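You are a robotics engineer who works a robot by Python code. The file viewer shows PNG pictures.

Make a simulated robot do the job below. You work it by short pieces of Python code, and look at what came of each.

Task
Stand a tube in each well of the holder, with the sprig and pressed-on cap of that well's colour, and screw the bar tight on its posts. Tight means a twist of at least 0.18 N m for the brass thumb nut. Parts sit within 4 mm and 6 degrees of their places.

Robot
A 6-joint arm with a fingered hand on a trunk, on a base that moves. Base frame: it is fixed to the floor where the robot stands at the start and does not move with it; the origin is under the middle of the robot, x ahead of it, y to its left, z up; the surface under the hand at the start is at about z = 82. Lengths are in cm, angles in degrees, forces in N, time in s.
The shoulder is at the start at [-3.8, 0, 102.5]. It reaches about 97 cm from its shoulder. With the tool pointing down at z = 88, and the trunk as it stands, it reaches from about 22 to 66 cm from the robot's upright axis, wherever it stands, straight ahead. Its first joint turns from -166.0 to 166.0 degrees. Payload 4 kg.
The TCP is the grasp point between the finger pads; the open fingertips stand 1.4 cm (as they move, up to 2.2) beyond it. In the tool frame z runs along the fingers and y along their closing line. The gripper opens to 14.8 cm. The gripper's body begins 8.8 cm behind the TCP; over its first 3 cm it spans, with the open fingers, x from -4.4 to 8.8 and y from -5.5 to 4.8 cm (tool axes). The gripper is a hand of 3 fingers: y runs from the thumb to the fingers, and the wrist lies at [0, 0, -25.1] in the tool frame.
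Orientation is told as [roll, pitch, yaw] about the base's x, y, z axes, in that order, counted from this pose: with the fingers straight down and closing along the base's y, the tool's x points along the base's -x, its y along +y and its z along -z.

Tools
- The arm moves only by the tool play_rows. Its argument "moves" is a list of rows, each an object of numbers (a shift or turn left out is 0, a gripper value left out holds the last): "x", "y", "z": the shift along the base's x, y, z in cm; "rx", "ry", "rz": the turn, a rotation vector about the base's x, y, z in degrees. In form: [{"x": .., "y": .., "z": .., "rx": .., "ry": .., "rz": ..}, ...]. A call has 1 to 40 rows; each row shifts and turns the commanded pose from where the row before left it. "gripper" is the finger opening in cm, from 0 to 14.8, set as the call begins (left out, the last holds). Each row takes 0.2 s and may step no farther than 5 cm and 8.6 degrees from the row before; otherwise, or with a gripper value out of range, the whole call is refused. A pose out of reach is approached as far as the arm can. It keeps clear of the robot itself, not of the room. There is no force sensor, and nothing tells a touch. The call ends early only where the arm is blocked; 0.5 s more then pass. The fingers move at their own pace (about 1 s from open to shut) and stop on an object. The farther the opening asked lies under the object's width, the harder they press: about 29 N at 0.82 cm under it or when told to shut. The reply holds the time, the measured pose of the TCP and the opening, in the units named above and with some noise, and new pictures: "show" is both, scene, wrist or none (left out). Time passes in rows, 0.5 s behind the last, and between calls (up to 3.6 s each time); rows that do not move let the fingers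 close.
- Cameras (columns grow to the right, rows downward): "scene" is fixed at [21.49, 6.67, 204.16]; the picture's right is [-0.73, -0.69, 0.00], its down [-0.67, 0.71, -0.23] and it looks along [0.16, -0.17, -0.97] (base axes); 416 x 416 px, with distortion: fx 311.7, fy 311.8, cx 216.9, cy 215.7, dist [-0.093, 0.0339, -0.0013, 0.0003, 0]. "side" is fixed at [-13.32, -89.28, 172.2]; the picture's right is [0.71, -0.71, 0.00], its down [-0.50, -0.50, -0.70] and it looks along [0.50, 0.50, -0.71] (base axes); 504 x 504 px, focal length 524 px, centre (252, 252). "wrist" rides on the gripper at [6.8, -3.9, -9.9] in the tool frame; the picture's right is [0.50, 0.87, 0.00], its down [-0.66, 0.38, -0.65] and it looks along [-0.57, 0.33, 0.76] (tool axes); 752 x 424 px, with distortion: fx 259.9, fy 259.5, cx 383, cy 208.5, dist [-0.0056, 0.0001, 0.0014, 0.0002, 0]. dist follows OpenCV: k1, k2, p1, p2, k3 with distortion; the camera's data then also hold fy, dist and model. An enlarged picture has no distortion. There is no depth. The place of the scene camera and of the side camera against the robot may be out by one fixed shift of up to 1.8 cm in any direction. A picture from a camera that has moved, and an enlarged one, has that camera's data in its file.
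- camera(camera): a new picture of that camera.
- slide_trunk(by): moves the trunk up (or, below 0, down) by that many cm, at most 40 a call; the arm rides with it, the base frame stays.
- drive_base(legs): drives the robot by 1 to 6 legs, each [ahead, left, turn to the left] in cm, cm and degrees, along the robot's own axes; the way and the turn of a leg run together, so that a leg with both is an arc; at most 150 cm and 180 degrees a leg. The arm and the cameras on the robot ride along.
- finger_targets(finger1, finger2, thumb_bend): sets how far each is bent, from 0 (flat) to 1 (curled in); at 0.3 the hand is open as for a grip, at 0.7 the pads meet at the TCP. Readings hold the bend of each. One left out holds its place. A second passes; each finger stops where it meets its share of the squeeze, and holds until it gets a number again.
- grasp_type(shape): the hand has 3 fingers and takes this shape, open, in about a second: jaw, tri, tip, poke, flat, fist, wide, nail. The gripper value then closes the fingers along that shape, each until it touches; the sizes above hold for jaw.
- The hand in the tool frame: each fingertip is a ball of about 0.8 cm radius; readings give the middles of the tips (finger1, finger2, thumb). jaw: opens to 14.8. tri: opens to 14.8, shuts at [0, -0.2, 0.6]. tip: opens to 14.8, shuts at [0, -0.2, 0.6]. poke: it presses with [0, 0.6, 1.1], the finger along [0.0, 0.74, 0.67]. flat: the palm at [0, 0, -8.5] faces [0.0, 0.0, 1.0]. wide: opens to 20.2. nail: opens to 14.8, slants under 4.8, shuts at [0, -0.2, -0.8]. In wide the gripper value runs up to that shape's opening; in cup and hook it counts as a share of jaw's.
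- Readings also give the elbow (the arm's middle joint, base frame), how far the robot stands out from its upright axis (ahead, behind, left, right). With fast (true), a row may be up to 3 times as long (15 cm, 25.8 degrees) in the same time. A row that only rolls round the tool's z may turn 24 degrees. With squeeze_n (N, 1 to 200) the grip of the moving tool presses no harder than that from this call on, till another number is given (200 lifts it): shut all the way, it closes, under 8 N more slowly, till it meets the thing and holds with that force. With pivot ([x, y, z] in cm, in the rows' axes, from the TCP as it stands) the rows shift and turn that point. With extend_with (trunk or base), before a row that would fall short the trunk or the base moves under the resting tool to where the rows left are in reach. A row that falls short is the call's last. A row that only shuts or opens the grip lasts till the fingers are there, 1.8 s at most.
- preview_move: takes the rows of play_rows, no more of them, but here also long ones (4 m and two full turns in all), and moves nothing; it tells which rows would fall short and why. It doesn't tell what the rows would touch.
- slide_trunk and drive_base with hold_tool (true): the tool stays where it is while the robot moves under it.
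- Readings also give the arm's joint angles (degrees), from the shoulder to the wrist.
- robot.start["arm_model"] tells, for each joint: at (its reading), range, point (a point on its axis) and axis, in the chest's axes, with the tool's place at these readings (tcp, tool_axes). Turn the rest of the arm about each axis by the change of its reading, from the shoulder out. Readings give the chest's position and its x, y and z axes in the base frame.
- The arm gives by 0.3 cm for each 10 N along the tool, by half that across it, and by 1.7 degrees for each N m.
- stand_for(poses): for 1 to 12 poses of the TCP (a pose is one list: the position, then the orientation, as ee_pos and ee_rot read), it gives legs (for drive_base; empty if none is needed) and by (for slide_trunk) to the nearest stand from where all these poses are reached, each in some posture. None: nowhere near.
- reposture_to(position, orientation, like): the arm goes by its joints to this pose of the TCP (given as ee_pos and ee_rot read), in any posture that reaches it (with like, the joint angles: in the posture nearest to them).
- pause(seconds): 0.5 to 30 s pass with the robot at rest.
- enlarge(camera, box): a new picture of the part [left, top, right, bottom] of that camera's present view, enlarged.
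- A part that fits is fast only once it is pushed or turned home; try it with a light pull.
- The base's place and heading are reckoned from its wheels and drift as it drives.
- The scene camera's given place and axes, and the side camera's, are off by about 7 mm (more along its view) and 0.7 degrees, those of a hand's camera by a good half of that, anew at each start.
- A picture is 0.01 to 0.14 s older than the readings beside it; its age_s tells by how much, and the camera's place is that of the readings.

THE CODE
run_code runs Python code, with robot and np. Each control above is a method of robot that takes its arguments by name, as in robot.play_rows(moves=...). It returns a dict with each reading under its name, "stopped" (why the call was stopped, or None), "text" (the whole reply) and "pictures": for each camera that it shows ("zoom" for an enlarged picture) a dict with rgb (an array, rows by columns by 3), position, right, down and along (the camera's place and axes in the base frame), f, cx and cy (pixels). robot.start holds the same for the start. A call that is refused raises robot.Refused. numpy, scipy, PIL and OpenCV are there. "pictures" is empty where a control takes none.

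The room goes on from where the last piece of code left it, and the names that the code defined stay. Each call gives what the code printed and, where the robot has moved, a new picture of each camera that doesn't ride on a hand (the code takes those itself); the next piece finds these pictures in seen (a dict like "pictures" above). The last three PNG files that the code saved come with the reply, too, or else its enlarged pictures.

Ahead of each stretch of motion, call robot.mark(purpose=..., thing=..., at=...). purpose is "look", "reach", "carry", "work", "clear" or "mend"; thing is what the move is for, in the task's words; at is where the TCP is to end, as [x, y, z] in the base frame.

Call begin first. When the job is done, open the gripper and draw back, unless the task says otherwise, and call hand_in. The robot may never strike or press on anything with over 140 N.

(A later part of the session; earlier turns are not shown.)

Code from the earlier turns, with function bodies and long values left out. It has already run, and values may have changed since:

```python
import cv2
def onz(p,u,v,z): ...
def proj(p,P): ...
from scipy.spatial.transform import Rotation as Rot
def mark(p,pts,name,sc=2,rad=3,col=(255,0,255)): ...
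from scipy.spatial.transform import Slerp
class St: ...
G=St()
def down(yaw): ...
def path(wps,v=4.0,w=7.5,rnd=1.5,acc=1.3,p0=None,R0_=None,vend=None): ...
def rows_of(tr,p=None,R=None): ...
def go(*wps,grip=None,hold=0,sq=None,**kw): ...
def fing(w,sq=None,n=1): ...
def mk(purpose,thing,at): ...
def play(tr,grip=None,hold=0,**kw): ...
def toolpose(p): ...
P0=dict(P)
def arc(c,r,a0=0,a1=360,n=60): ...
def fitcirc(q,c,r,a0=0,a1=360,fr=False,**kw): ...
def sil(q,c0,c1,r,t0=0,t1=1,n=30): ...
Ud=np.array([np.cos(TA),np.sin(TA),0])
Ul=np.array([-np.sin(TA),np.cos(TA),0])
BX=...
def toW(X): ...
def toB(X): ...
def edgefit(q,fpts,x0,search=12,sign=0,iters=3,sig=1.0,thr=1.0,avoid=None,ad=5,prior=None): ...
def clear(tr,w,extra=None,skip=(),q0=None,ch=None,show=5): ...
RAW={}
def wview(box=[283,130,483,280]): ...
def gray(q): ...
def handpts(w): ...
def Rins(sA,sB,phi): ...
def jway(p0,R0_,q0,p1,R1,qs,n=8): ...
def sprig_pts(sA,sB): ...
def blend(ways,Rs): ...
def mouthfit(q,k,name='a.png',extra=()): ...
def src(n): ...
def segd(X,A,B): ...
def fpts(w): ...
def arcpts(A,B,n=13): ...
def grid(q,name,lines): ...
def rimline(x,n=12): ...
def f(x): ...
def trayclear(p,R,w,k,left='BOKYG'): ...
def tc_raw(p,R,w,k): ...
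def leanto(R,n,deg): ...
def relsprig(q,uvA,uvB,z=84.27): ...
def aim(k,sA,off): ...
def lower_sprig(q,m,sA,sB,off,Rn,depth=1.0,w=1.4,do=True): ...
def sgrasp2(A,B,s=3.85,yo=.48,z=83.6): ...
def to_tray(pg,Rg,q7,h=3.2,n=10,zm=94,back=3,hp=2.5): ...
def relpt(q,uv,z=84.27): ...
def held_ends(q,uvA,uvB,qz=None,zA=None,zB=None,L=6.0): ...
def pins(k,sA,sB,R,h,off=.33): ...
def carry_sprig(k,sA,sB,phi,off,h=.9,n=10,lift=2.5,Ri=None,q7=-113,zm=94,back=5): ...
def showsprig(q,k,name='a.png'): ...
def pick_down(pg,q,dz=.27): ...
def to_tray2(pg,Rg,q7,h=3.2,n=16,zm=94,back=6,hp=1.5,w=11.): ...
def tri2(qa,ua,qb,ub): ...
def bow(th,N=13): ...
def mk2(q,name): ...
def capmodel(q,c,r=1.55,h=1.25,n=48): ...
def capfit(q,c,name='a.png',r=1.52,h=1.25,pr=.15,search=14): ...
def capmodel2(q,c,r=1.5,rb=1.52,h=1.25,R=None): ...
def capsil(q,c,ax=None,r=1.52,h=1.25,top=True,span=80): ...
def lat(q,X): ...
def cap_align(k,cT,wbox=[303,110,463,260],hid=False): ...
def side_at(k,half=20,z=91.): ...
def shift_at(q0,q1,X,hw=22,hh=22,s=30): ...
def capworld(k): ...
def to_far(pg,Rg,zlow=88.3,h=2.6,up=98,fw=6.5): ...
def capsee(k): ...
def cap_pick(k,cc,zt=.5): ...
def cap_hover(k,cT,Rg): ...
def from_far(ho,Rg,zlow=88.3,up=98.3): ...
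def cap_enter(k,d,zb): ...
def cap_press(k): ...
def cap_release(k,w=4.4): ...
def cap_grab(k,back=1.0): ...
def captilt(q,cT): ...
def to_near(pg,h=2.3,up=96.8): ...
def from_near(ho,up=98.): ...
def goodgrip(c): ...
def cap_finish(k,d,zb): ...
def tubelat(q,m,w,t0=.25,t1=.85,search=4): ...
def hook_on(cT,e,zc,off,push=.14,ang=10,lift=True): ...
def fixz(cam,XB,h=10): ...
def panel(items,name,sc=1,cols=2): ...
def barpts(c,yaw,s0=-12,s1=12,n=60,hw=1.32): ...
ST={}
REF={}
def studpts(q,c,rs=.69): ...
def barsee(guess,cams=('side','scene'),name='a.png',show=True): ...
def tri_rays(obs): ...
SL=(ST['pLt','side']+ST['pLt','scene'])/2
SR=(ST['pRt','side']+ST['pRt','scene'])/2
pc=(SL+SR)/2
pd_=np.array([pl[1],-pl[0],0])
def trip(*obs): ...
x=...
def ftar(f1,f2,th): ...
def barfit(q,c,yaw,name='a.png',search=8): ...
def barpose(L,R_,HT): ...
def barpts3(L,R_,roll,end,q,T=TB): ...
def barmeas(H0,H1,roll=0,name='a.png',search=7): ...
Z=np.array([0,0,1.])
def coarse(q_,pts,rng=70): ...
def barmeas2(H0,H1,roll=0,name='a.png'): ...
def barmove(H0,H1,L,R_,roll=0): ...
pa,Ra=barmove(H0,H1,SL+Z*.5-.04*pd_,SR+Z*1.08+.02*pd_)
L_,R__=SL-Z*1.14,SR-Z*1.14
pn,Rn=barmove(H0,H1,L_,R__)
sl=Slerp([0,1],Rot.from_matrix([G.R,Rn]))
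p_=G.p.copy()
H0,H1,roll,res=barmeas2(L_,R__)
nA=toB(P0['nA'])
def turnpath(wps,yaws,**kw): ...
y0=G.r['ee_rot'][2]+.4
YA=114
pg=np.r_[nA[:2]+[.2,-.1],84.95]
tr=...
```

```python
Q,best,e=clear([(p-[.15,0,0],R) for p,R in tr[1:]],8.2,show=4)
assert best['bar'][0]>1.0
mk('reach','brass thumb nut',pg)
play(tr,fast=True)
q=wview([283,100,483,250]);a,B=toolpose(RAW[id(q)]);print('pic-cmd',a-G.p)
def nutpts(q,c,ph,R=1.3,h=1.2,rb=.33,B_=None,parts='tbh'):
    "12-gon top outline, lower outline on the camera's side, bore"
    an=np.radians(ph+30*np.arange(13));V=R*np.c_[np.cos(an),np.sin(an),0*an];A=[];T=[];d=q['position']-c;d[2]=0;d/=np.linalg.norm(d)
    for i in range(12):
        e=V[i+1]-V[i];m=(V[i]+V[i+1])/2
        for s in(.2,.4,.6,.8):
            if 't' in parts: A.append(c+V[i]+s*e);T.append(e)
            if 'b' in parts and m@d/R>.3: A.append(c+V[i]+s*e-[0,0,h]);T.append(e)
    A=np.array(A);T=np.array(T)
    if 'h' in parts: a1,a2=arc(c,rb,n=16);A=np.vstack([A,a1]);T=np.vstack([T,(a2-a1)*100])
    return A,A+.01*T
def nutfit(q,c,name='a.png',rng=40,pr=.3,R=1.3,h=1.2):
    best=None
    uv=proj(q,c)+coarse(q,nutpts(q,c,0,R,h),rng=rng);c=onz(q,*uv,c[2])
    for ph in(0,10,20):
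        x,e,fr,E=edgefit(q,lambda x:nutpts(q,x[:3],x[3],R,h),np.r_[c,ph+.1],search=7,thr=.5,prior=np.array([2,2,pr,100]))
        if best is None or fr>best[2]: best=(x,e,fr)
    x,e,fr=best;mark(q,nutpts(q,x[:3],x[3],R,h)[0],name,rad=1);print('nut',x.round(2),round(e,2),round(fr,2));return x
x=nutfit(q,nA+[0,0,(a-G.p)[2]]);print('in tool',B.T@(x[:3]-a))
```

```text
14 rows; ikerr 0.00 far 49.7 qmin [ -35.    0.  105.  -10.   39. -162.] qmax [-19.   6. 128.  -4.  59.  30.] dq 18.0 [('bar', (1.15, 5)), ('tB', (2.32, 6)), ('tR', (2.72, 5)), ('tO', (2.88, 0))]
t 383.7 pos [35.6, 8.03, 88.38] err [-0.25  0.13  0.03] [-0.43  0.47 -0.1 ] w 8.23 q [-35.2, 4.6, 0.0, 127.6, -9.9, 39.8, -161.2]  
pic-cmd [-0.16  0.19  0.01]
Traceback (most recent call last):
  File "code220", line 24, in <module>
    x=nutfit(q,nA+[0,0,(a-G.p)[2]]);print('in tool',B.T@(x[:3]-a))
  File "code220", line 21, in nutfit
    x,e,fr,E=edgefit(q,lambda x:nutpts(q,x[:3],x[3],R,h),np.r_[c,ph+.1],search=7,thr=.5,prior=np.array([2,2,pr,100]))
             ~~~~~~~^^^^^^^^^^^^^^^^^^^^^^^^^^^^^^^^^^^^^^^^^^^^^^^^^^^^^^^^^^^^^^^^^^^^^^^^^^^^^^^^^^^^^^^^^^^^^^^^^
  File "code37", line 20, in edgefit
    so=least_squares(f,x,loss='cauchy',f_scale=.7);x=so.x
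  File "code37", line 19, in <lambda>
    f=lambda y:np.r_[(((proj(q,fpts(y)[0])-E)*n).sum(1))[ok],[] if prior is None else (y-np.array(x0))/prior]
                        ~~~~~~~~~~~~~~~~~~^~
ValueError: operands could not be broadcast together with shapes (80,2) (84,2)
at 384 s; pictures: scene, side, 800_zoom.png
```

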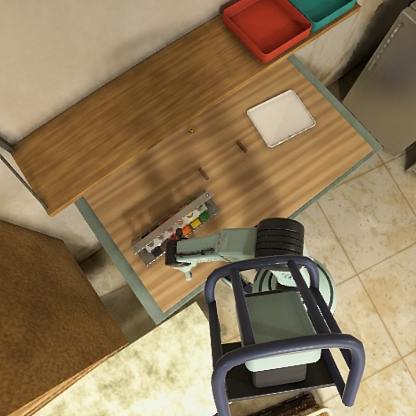

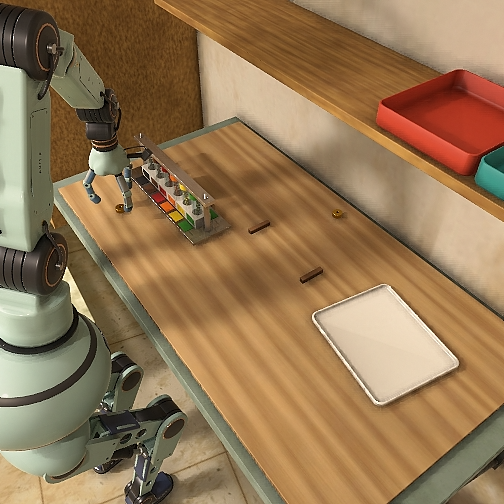

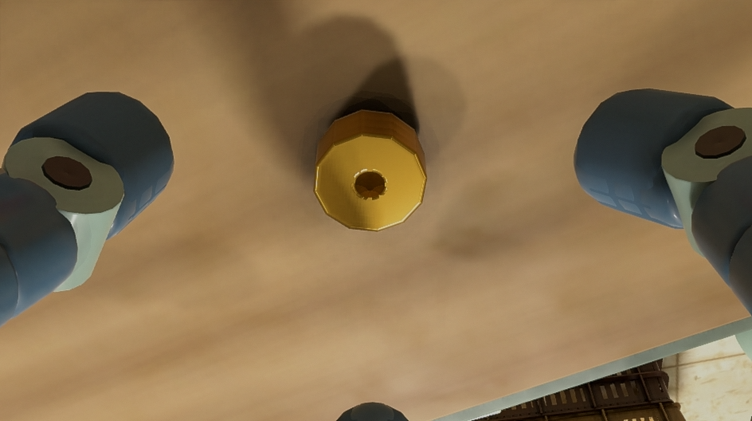

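```python
def nutpts(q,c,ph,R=1.3,h=1.2,rb=.35,parts='tbh',nb=4):
    an=np.radians(ph+30*np.arange(13));V=R*np.c_[np.cos(an),np.sin(an),0*an];A=[];T=[];d=q['position']-c;d[2]=0;d/=np.linalg.norm(d)
    M=(V[:-1]+V[1:])/2;near=sorted(np.argsort(-(M@d))[:nb],key=lambda i:np.cross(d,M[i])[2])
    for i in range(12):
        for s in(.2,.4,.6,.8):
            if 't' in parts: A.append(c+V[i]+s*(V[i+1]-V[i]));T.append(V[i+1]-V[i])
    for i in near:
        for s in(.2,.4,.6,.8):
            if 'b' in parts: A.append(c+V[i]+s*(V[i+1]-V[i])-[0,0,h]);T.append(V[i+1]-V[i])
    A=np.array(A);T=np.array(T)
    if 'h' in parts: a1,a2=arc(c,rb,n=16);A=np.vstack([A,a1]);T=np.vstack([T,(a2-a1)*100])
    return A,A+.01*T
q=wview([333,125,433,205]);a,B=toolpose(RAW[id(q)])
x=nutfit(q,nA+[0,0,(a-G.p)[2]],pr=.02);print('in tool',B.T@(x[:3]-a))
y,e,fr,E=edgefit(q,lambda y:nutpts(q,np.r_[y[:2],x[2]],y[2],y[3],y[4],y[5]),np.r_[x[:2],x[3],1.3,1.2,.35],search=9,thr=.5);print(y,e,fr)
mark(q,nutpts(q,np.r_[y[:2],x[2]],y[2],y[3],y[4],y[5])[0],'a.png',rad=1)
```

```text
nut [35.55  8.22 84.24  1.71] 0.37 0.6
in tool [-0.19  0.04  4.12]
[35.53  8.25  1.94  1.29  1.3   0.39] 0.7676470374743916 0.65
at 384 s; pictures: a.png
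```

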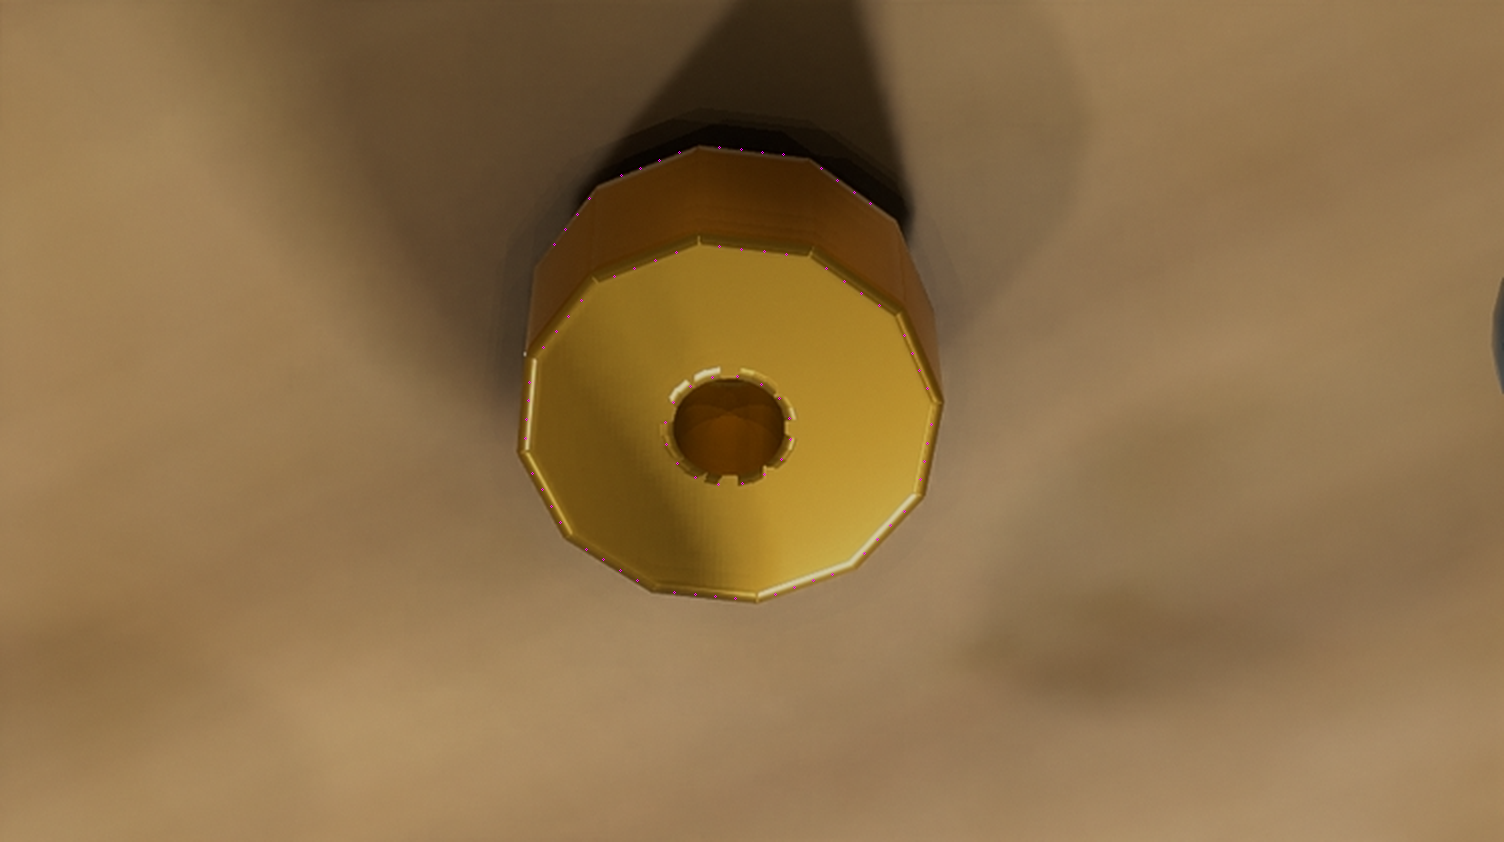

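```python
nB=toB(P0['nB']);qs=fixz('side',nB-[0,0,.6],h=12);qc=fixz('scene',nB,h=6)
best=None
for ph in(0,8,16,24):
    y,e,fr,E=edgefit(qs,lambda y:nutpts(qs,np.r_[y[:2],nB[2]],y[2],y[3],y[4],y[5]),np.r_[nB[:2],ph+.1,1.3,1.2,.35],search=7,thr=.5)
    if best is None or fr>best[2]: best=(y,e,fr)
y,e,fr=best;print(y,e,fr,nB)
y2,e,fr,E=edgefit(qc,lambda y2:nutpts(qc,np.r_[y2[:2],nB[2]],y[2],y2[2],y[4],y[5]),np.r_[nB[:2],1.3],search=7,thr=.5);print(y2,e,fr)
panel([(qs,nutpts(qs,np.r_[y[:2],nB[2]],*y[2:])[0]),(qc,nutpts(qc,np.r_[y2[:2],nB[2]],y[2],y2[2],y[4],y[5])[0])],'b.png',sc=2)
print('nB tri',tri_rays([(np.r_[y[:2],nB[2]],qs),(np.r_[y2[:2],nB[2]],qc)]))
c=onz(q,*proj(q,x[:3]),84.81)
w,e,fr,E=edgefit(q,lambda w:nutpts(q,np.r_[w[:2],84.81],w[2],w[3],w[4],w[5]),np.r_[c[:2],x[3],1.28,1.2,.35],search=6,thr=.5);print(w,e,fr,B.T@(np.r_[w[:2],84.81]-a),nA)
mark(q,nutpts(q,np.r_[w[:2],84.81],*w[2:])[0],'a.png',rad=1)
```

```text
[ 73.45 -32.27 -11.55   1.3    1.07   0.32] 0.5138413562170989 0.7375 [ 73.4  -32.24  84.81]
[ 73.37 -32.22   1.3 ] 0.26184344157666334 0.95
nB tri [ 73.42 -32.25  84.79]
[35.82  8.03  1.63  1.24  1.21  0.35] 0.3467310694321472 0.625 [ 0.1  -0.12  3.55] [35.65  8.   84.81]
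at 384 s; pictures: a.png
```

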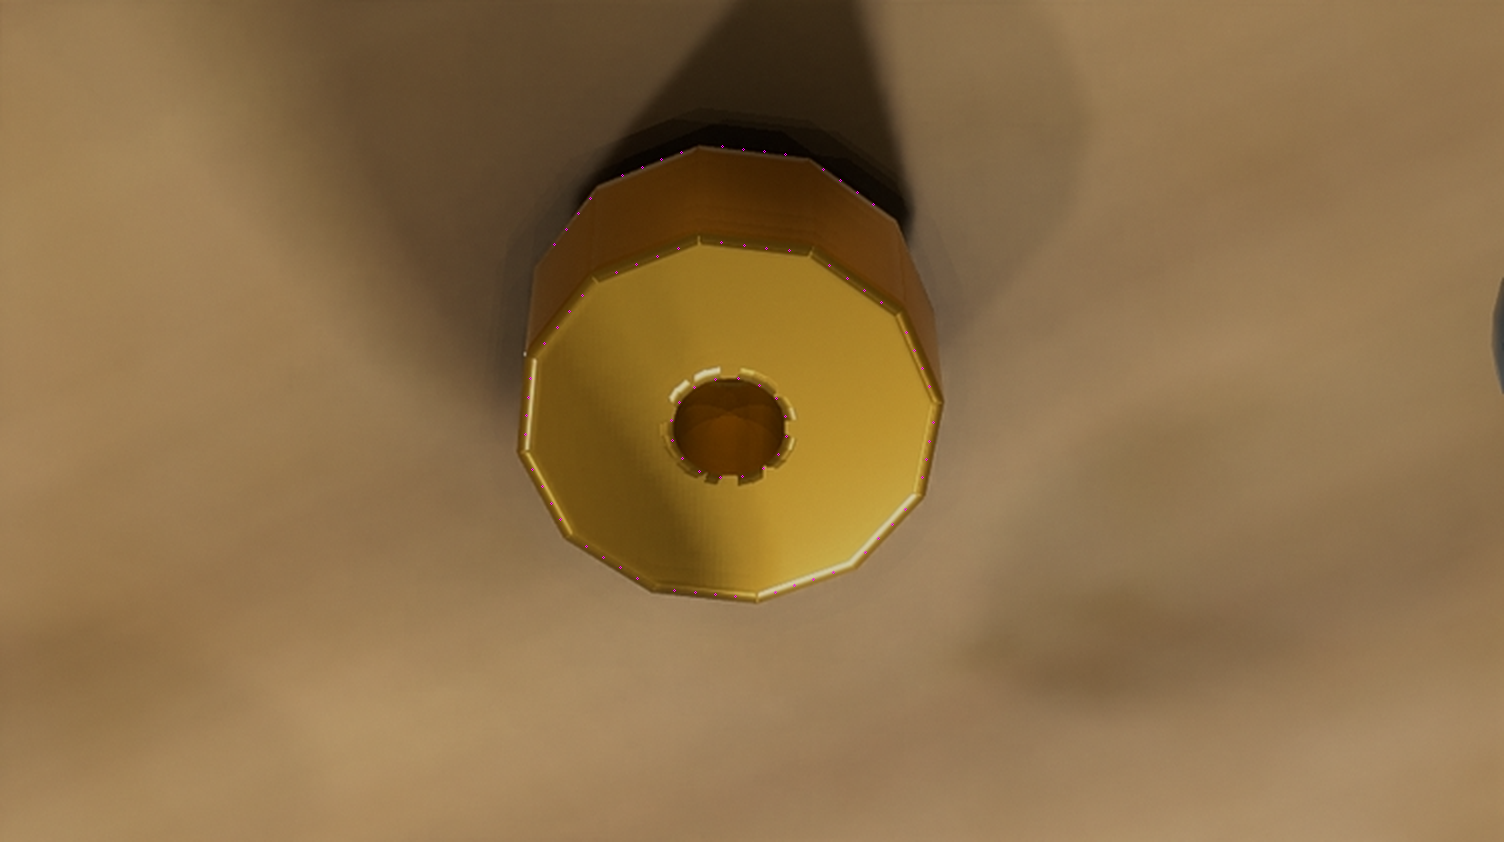

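```python
def satq(q):
    f=q['rgb'].astype(np.float32)+4;s=(f[...,0]-f[...,2])/(f[...,0]+f[...,2]);return dict(q,rgb=np.dstack([np.clip(s,0.3,1)*255]*3))
def nutsil(q,c,ph,R=1.295,h=1.13):
    an=np.radians(ph+30*np.arange(13));V=R*np.c_[np.cos(an),np.sin(an),0*an];A=[];T=[];d=q['position']-c;d[2]=0;d/=np.linalg.norm(d)
    M=(V[:-1]+V[1:])/2;o_=np.argsort(-(M@d));key=lambda i:np.cross(d,M[i])[2]
    for idx,dz in((sorted(o_[:5],key=key),h),(sorted(o_[6:],key=key),0.02)):
        for i in idx:
            for s in(.2,.35,.5,.65,.8): A.append(c+V[i]+s*(V[i+1]-V[i])-[0,0,dz]);T.append(V[i+1]-V[i])
    A=np.array(A);return A,A+.01*np.array(T)
def nutfit2(q,c,name='a.png',rng=60,pr=.3,phs=(0,7,15,22)):
    S=satq(q);best=None
    uv=proj(q,c)+coarse(S,nutsil(q,c,0),rng=rng);c=onz(q,*uv,c[2])
    for ph in phs:
        x,e,fr,E=edgefit(S,lambda x:nutsil(q,x[:3],x[3]),np.r_[c,ph+.1],search=8,thr=1.,prior=np.array([2,2,pr,100]),iters=4)
        if best is None or fr>best[2]: best=(x,e,fr)
    x,e,fr=best
    if name: mark(q,nutsil(q,x[:3],x[3])[0],name,rad=1)
    print('nut',x.round(2),round(e,2),round(fr,2));return x
x=nutfit2(q,np.r_[w[:2],84.81]);print(B.T@(x[:3]-a))
t=B.T@(np.r_[w[:2],84.81]-a)
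pg=G.p+G.R@np.r_[t[:2]-[0.03,-.12],0]-[0,0,3.5]
mk('reach','brass thumb nut',pg)
play(path([(pg+[0,0,1.4],None,.9),(pg,None,.6)],rnd=.4),grip=4.0)
NB=[323,150,443,250]
q=wview(NB);a,B=toolpose(RAW[id(q)]);x=nutfit2(q,np.r_[w[:2],84.81],'b.png');print('in tool',B.T@(x[:3]-a),'pic-cmd',a-G.p,G.r['fingertips'])
```

```text
nut [35.68  8.12 84.57  1.63] 0.32 0.89
[-0.05 -0.04  3.8 ]
t 385.2 pos [35.79, 7.89, 84.86] err [-0.09  0.05  0.01] [-0.43  0.47 -0.2 ] w 3.86 q [-34.2, 9.0, 0.0, 129.2, -11.0, 33.9, -160.4]  
nut [35.57  8.07 84.46  1.79] 0.21 0.69
in tool [-0.33  0.07  0.36] pic-cmd [-0.11 -0.04 -0.03] [[2.35, 1.26, 0.67], [-2.3, 1.29, 0.65], [0.03, -2.67, 0.55]]
at 385 s; pictures: scene, side, a.png, b.png
```

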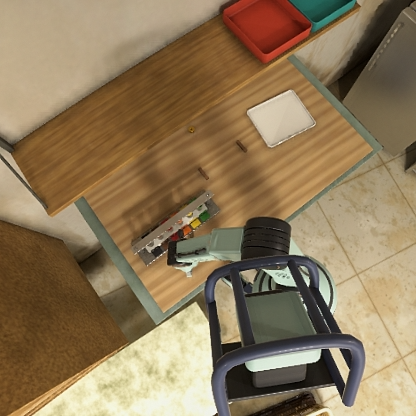

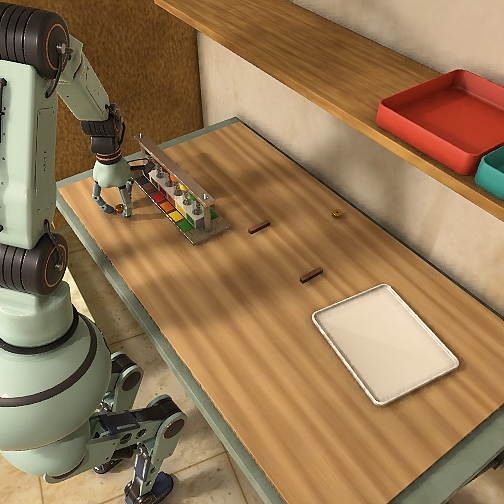

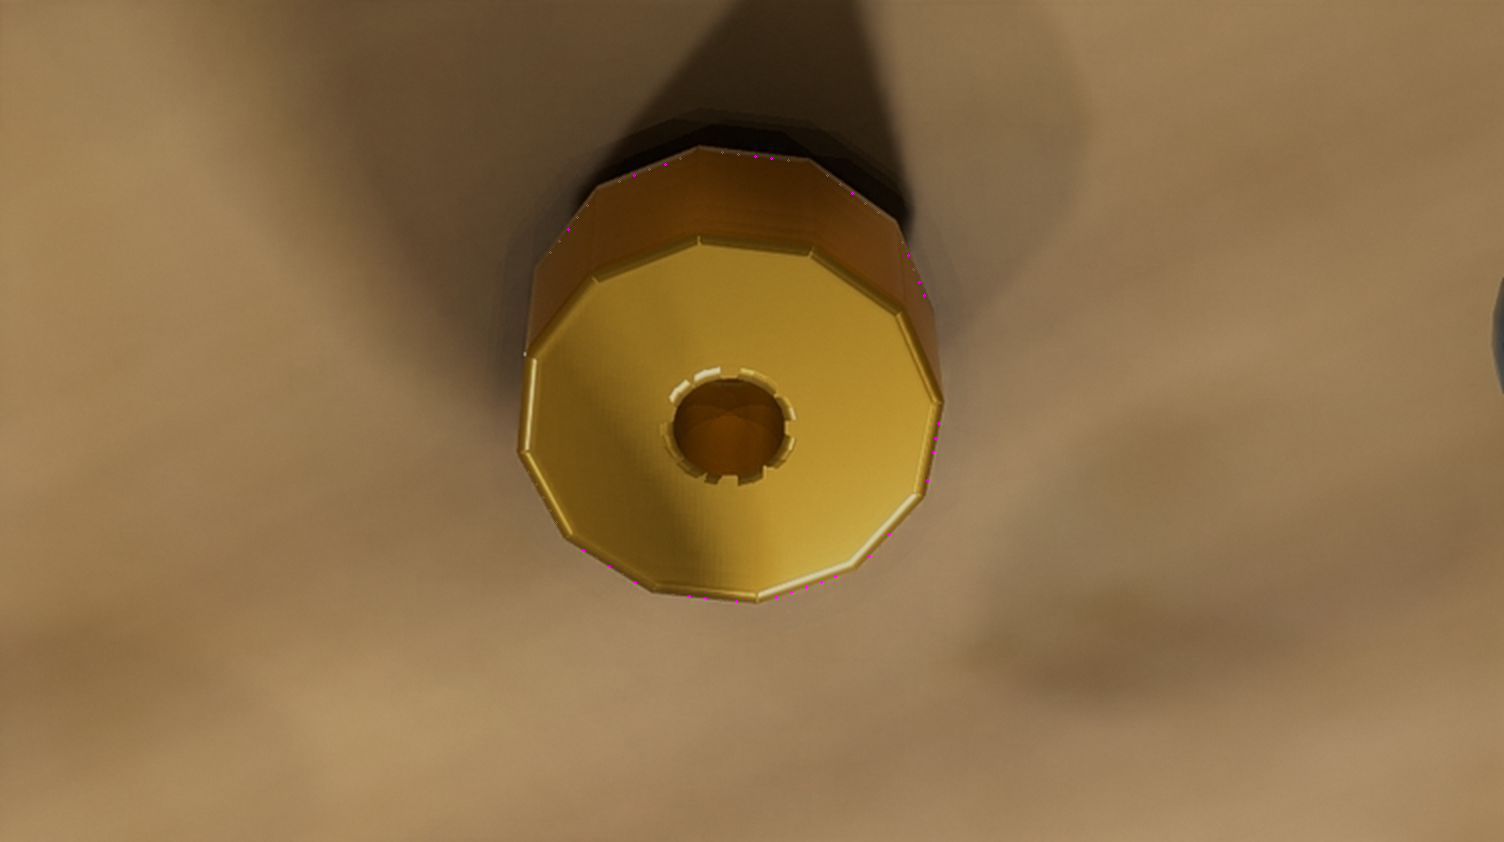

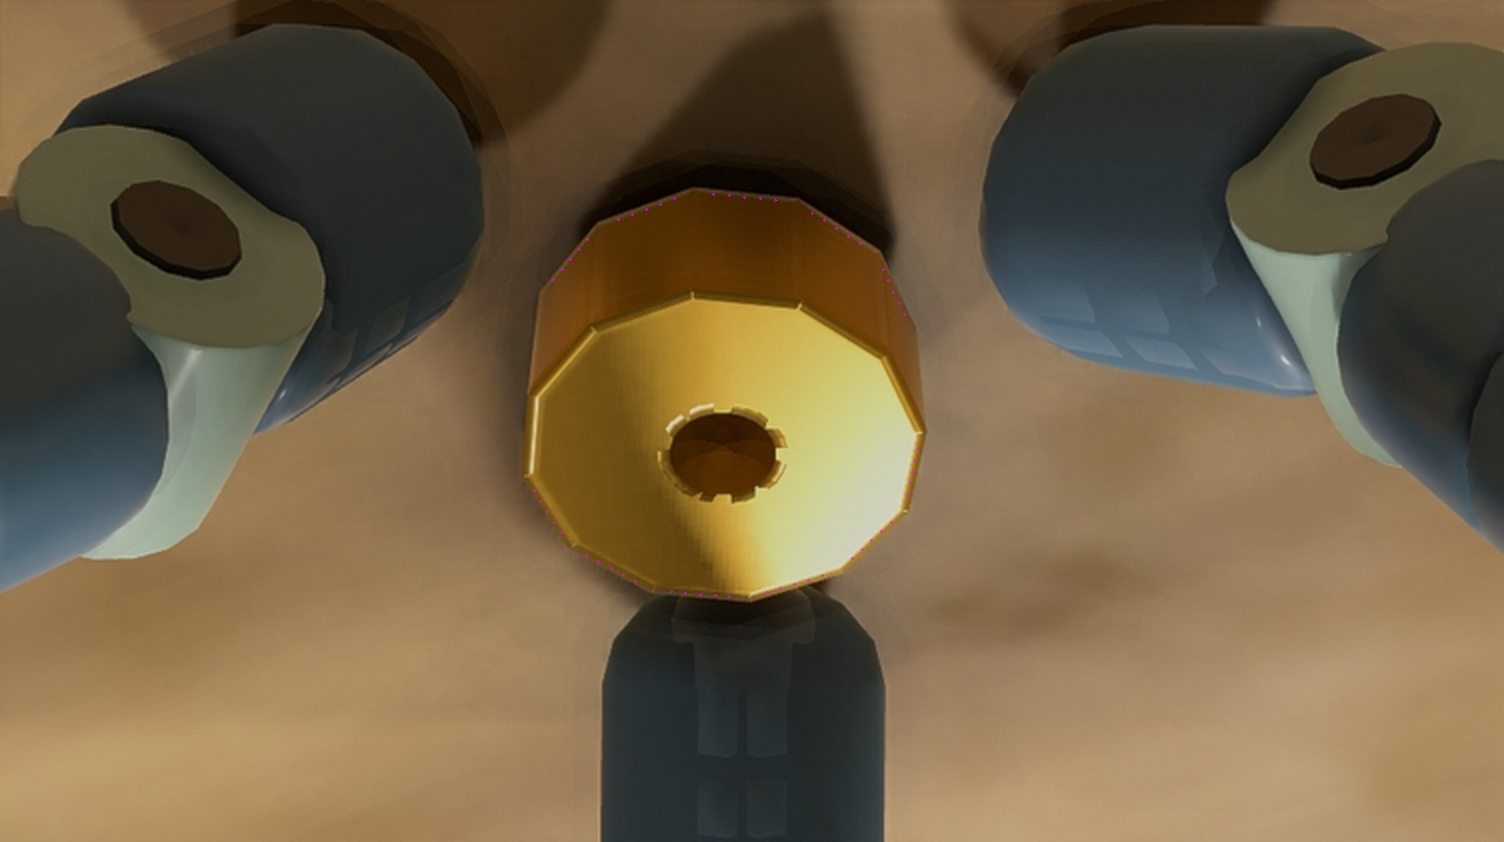

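```python
_ns=nutsil
def nutsil(q,c,ph,R=1.262,h=1.12): return _ns(q,c,ph,R,h)
fing(0,sq=15);print(G.r['fingertips'])
mk('carry','brass thumb nut',np.r_[SL[:2],96.3])
go((G.p+[0,0,1.2],None,1.2),(G.p+[0,0,3.],None,1.5),rnd=.4);print(G.r['fingertips'])
q=wview(NB);a,B=toolpose(RAW[id(q)]);x=nutfit2(q,a+B@[0,-.15,.05],'b.png');NT=B.T@(x[:3]-a);print('in tool',NT)
```

```text
t 386.7 pos [35.79, 7.9, 84.87] err [-0.09  0.06  0.02] [-0.43  0.47 -0.2 ] w 1.97 q [-34.3, 9.0, 0.0, 129.2, -11.1, 33.8, -160.4]  
[[1.5, 0.78, 0.43], [-1.66, 0.99, 0.57], [0.01, -1.73, 0.68]]
t 387.8 pos [35.81, 7.87, 88.1] err [-0.07  0.03  0.25] [-0.29  0.42 -0.2 ] w 1.99 q [-34.8, 5.0, 0.0, 127.8, -9.9, 39.2, -161.3]  
[[1.41, 0.84, 0.5], [-1.66, 0.99, 0.57], [0.01, -1.73, 0.68]]
nut [35.72  7.86 88.06  2.49] 0.25 0.53
in tool [-0.05  0.03 -0.05]
at 388 s; pictures: scene, side, b.png
```

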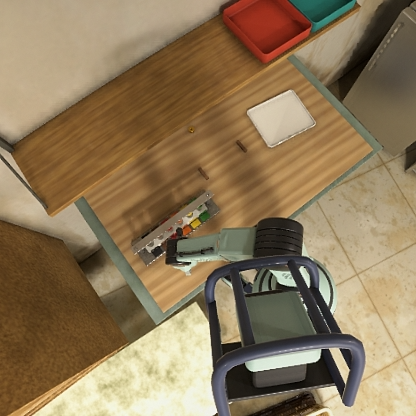

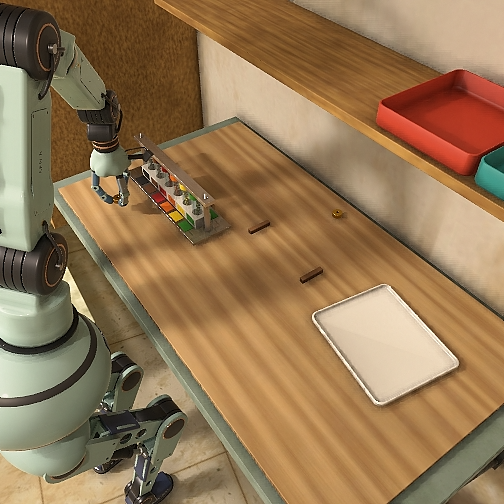

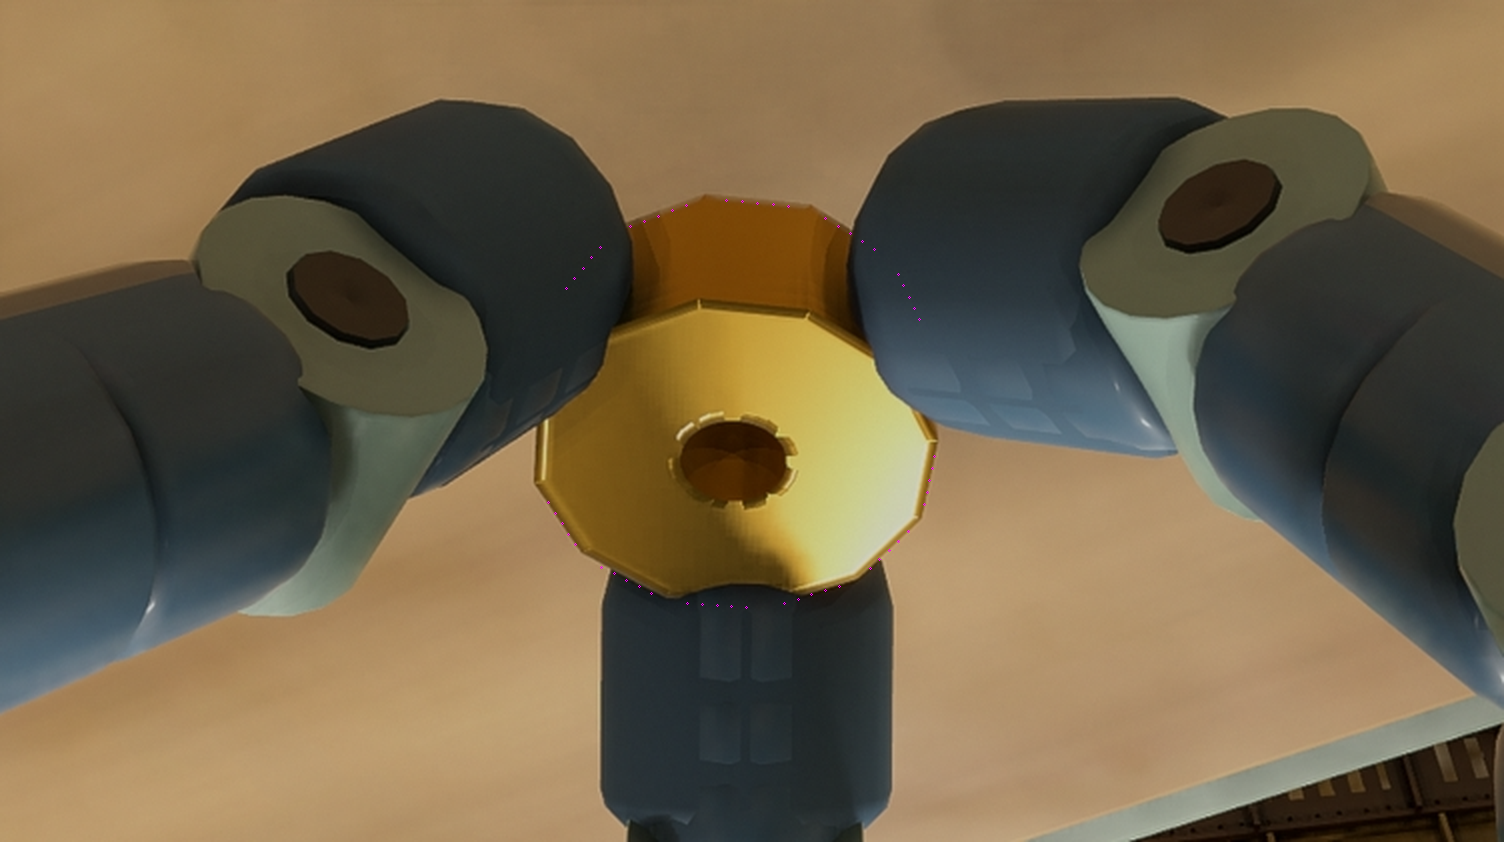

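```python
H0,H1,roll,res=barmeas(SL-Z*1.16,SR-Z*1.16,0,name='c.png');BH=[H0,H1]
ho=SL+[.2,-.12,1.5+1.0]-G.R@NT
tr=path([(np.r_[G.p[:2],95.5]+2.5*Ud+1.5*Ul,None),(ho-4.5*Ud-2*Ul+[0,0,1.2],None),(ho+[0,0,1.1],None,2),(ho,None,.8)],rnd=1.0,v=3.6)
Q,best,e=clear([(p-[.15,0,0],R) for p,R in tr],2.2,extra=np.array([[0,0,.6,1.3]]),show=6)
if min(v[0] for v in best.values())>.3:
    play(tr)
    q=wview([303,110,463,260]);a,B=toolpose(RAW[id(q)]);x=nutfit2(q,a+B@NT,None,rng=10);print(B.T@(x[:3]-a),a-G.p)
    mark(q,np.vstack([nutsil(q,x[:3],x[3])[0],barpts3(H0,H1,0,0,q)[0],arc(SL,.3,n=20)[0]]),'a.png',rad=1)
    qs=fixz('side',SL+Z*1,h=14);mark(qs,np.vstack([nutpts(qs,x[:3],x[3],1.29,1.13)[0],arc(ST['pLt','side'],.22,n=20)[0]]),'b.png',rad=1)
```

```text
fits [0.75, 0.75, 0.79, 0.68] roll [0.4 0.2] len 31.79
L-stud (depth,left,up) [-0.07 -0.12 -1.12]  R-stud [ 0.06 -0.07 -1.15]
11 rows; ikerr 0.00 far 58.4 qmin [ -37.    1.   85.  -10.   40. -167.] qmax [ -35.   20.  128.   -7.   67. -162.] dq 7.4 [('studL', (0.51, 10)), ('bar', (1.69, 10)), ('nA', (1.94, 0)), ('postL', (2.61, 10)), ('tK', (3.38, 10)), ('table', (3.49, 0))]
t 390.3 pos [51.02, 17.34, 98.24] err [-0.1   0.12  0.13] [-0.33  0.51 -0.2 ] w 2.05 q [-35.0, 20.5, 0.0, 83.3, -6.7, 68.0, -166.4]  
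nut [50.74 17.5  98.07  8.4 ] 0.42 0.62
[-0.29  0.1   0.24] [-0.16  0.06  0.2 ]
at 390 s; pictures: scene, side, c.png, a.png, b.png
```

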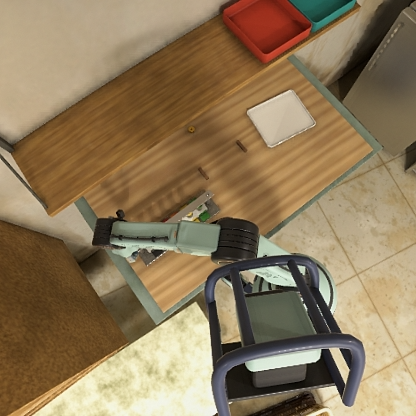

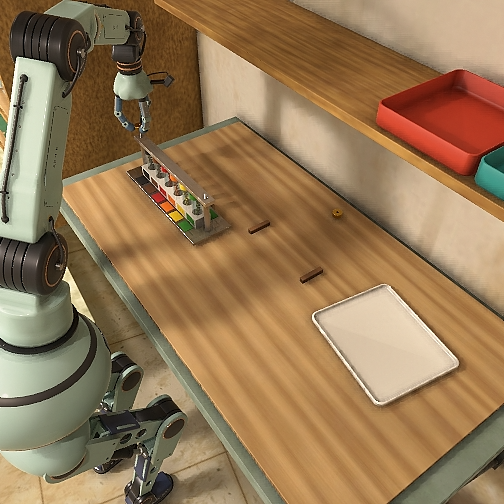

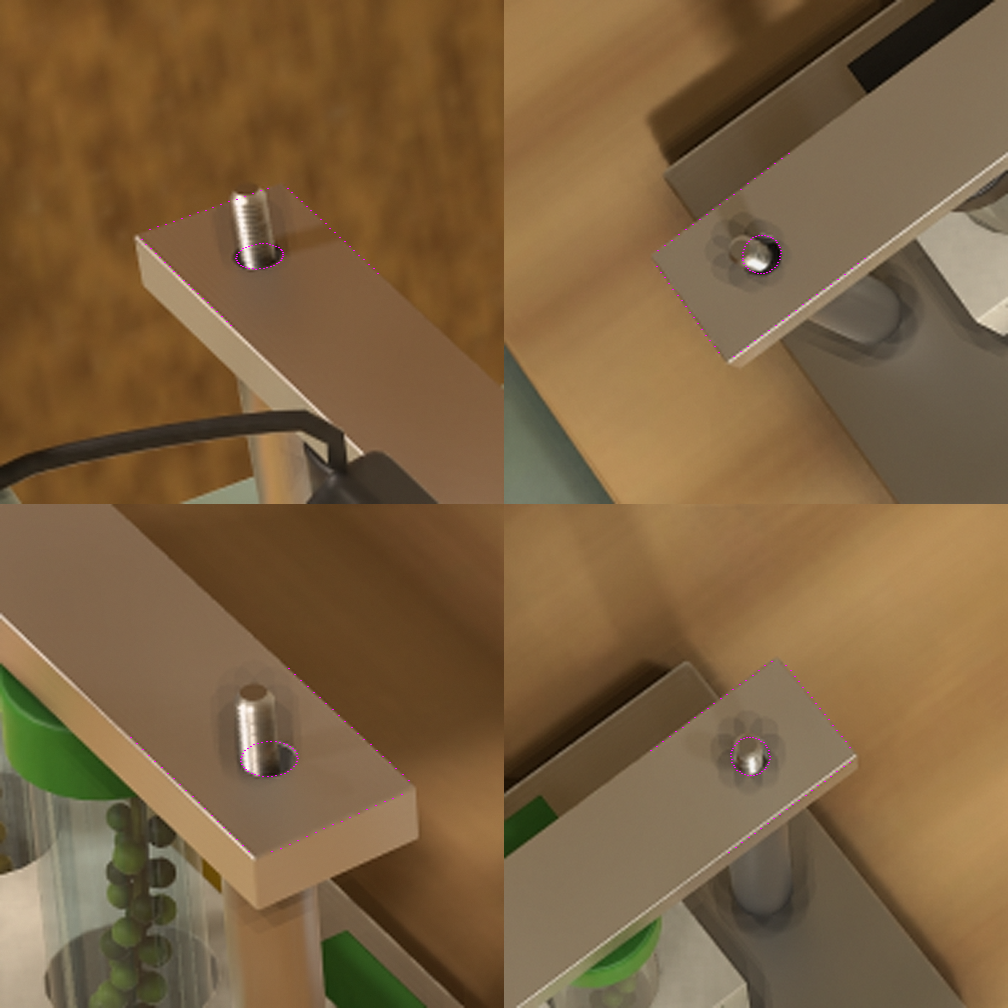

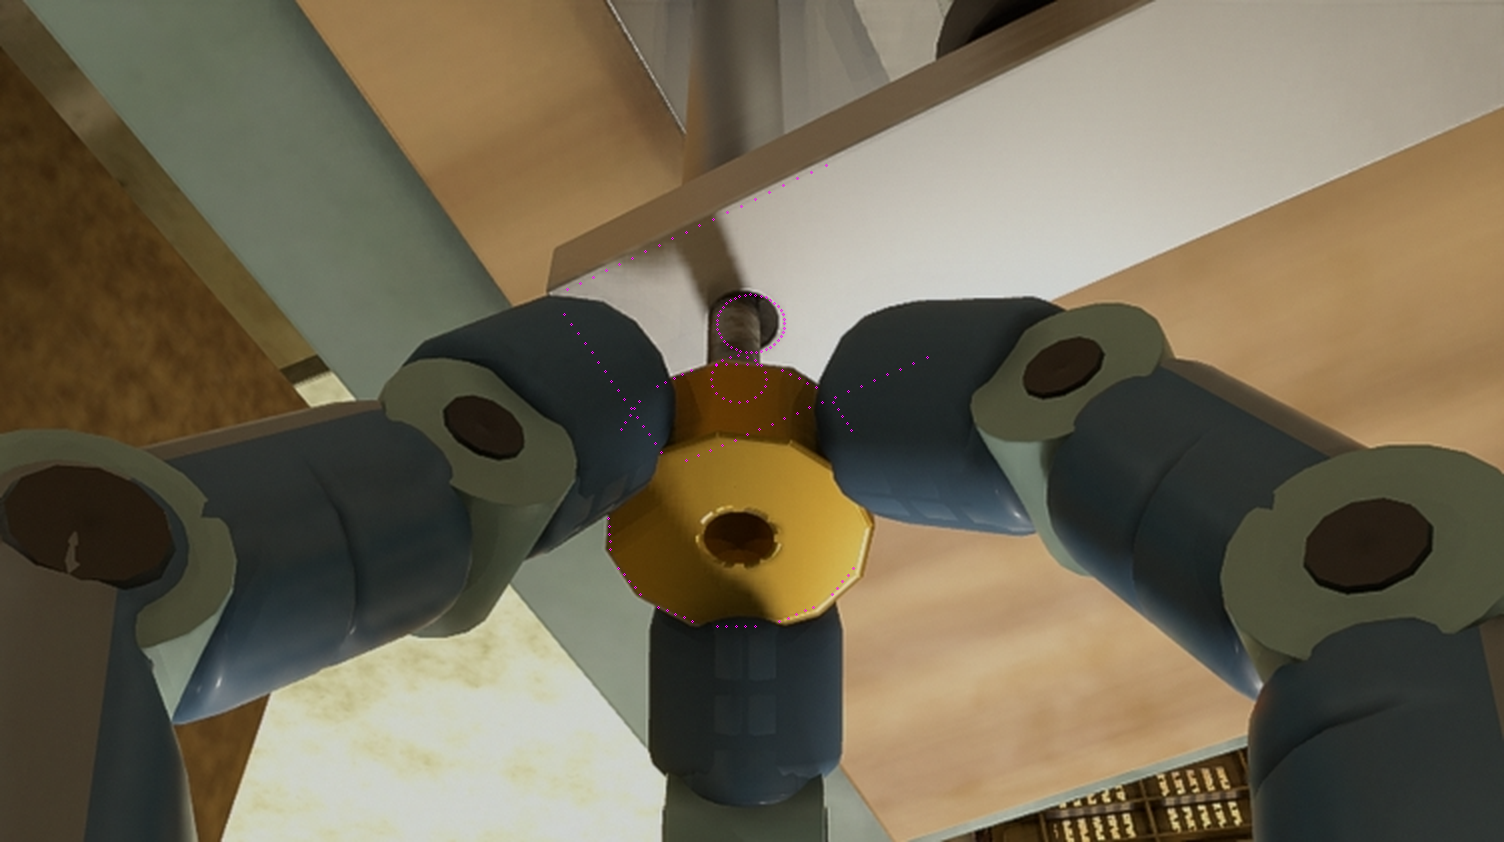

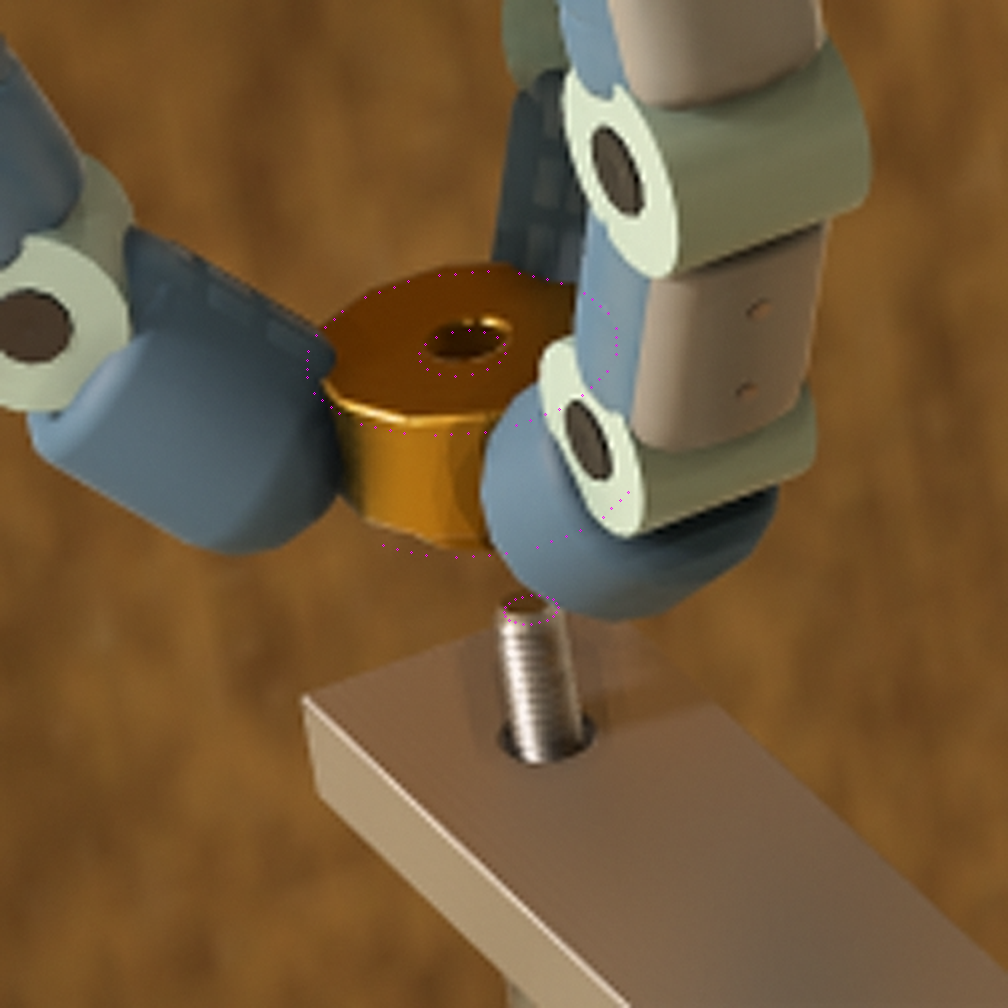

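```python
def borefit(q,c,r=.355,rng=25,search=7):
    uv=proj(q,c)
    # the bore is the darkest patch near the guess
    g=cv2.GaussianBlur(q['rgb'].astype(np.float32).sum(2),(0,0),1.2);ring=proj(q,arc(c,r*1.45,n=24)[0]);inn=proj(q,np.vstack([arc(c,r*.7,n=12)[0],arc(c,r*.3,n=6)[0]]));s=np.arange(-rng,rng+1);du,dv=np.meshgrid(s,s)
    smp=lambda P:np.stack([g[np.clip((v+dv).astype(int),0,g.shape[0]-1),np.clip((u+du).astype(int),0,g.shape[1]-1)] for u,v in P])
    S=np.percentile(smp(ring),25,axis=0)-np.percentile(smp(inn),70,axis=0);j=np.unravel_index(S.argmax(),S.shape);c=onz(q,uv[0]+du[j],uv[1]+dv[j],c[2])
    x,e,fr=fitcirc(q,c,r,fr=True,search=search,thr=.5,prior=np.array([2,2,.01]));return np.r_[x[:2],c[2]],x[2],fr
def studlat(q,S,z0,z1,search=10):
    d,n=lat(q,S);f=lambda x:sil(q,S+x[0]*n+Z*z0,S+x[0]*n+Z*z1,x[1],n=20)
    x,e,fr,E=edgefit(q,f,[1e-3,.295],search=search,thr=.8,prior=np.array([1,.01]));return S+x[0]*n,f(x)[0],fr,x[1]
def nutalign(S,key,nt,zs=(-1.05,-.55),barref=None):
    q=wview([333,130,433,240]);a,B=toolpose(RAW[id(q)]);cw,rw,fw=borefit(q,a+B@nt,rng=40,search=10)
    if barref is None: sw,P,fs,rs=studlat(q,S,*zs,search=16)
    else:
        i=0 if key=='pLt' else 1;x,e,fs,E=edgefit(q,lambda x:barpts3(BH[0]+[*x,0],BH[1]+[*x,0],0,i,q),[1e-3,1e-3],search=16,thr=1.);P=barpts3(BH[0]+[*x,0],BH[1]+[*x,0],0,i,q)[0];sw=S+[*x,0]+barref;rs=0
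    mark(q,np.vstack([arc(cw,rw)[0],P]),'a.png',rad=1)
    qs=fixz('side',S+Z*1,h=14);cs,r2,f2=borefit(qs,cw,rng=18,search=5);ss=SREF[key]
    mark(qs,np.vstack([arc(cs,r2,n=30)[0],arc(ss,.2,n=20)[0]]),'b.png',rad=1)
    dw,nw=lat(q,S);ds,ns=lat(qs,S);lw=(sw-cw)@nw;ls=(ss-cs)@ns
    d=np.r_[np.linalg.solve(np.array([nw[:2],ns[:2]]),[lw,ls]),0]
    P_=ss-d;o_=qs['position'];zt=o_[2]+(cs[2]-o_[2])*((P_-o_)@ds)/((cs-o_)@ds)
    print('bore in tool',B.T@(cw-a),round(rw,2),fw,'side',round(r2,2),f2,'stud',fs,round(rs,2),sw-S,'| lat %.3f %.3f'%(lw,ls),'move',d,'nut top over stud top %.2f'%(zt-ss[2]),'wrist-only',(sw-cw)[:2])
    return d,zt-ss[2],q,qs
SREF={}
for k in('pLt','pRt'):
    q_=REF[k,'side'];c=ST[k,'side'];s_,P,fr,rs=studlat(q_,c,-1.8,-.25,search=5);SREF[k]=s_;print(k,s_-c,fr,rs)
d,hz,q,qs=nutalign(SL,'pLt',np.array([-.05,0,0.0]))
```

```text
pLt [-0.01  0.01  0.  ] 1.025 0.2682841228259323
pRt [-0.01  0.01  0.  ] 0.7 0.28019223135673216
bore in tool [-0.14  0.06  0.  ] 0.35 0.57 side 0.3 0.8 stud 0.675 0.39 [-0.02 -0.03  0.  ] | lat 0.019 -0.147 move [ 0.11 -0.1   0.  ] nut top over stud top 2.53 wrist-only [ 0.01 -0.03]
at 390 s; pictures: a.png, b.png
```

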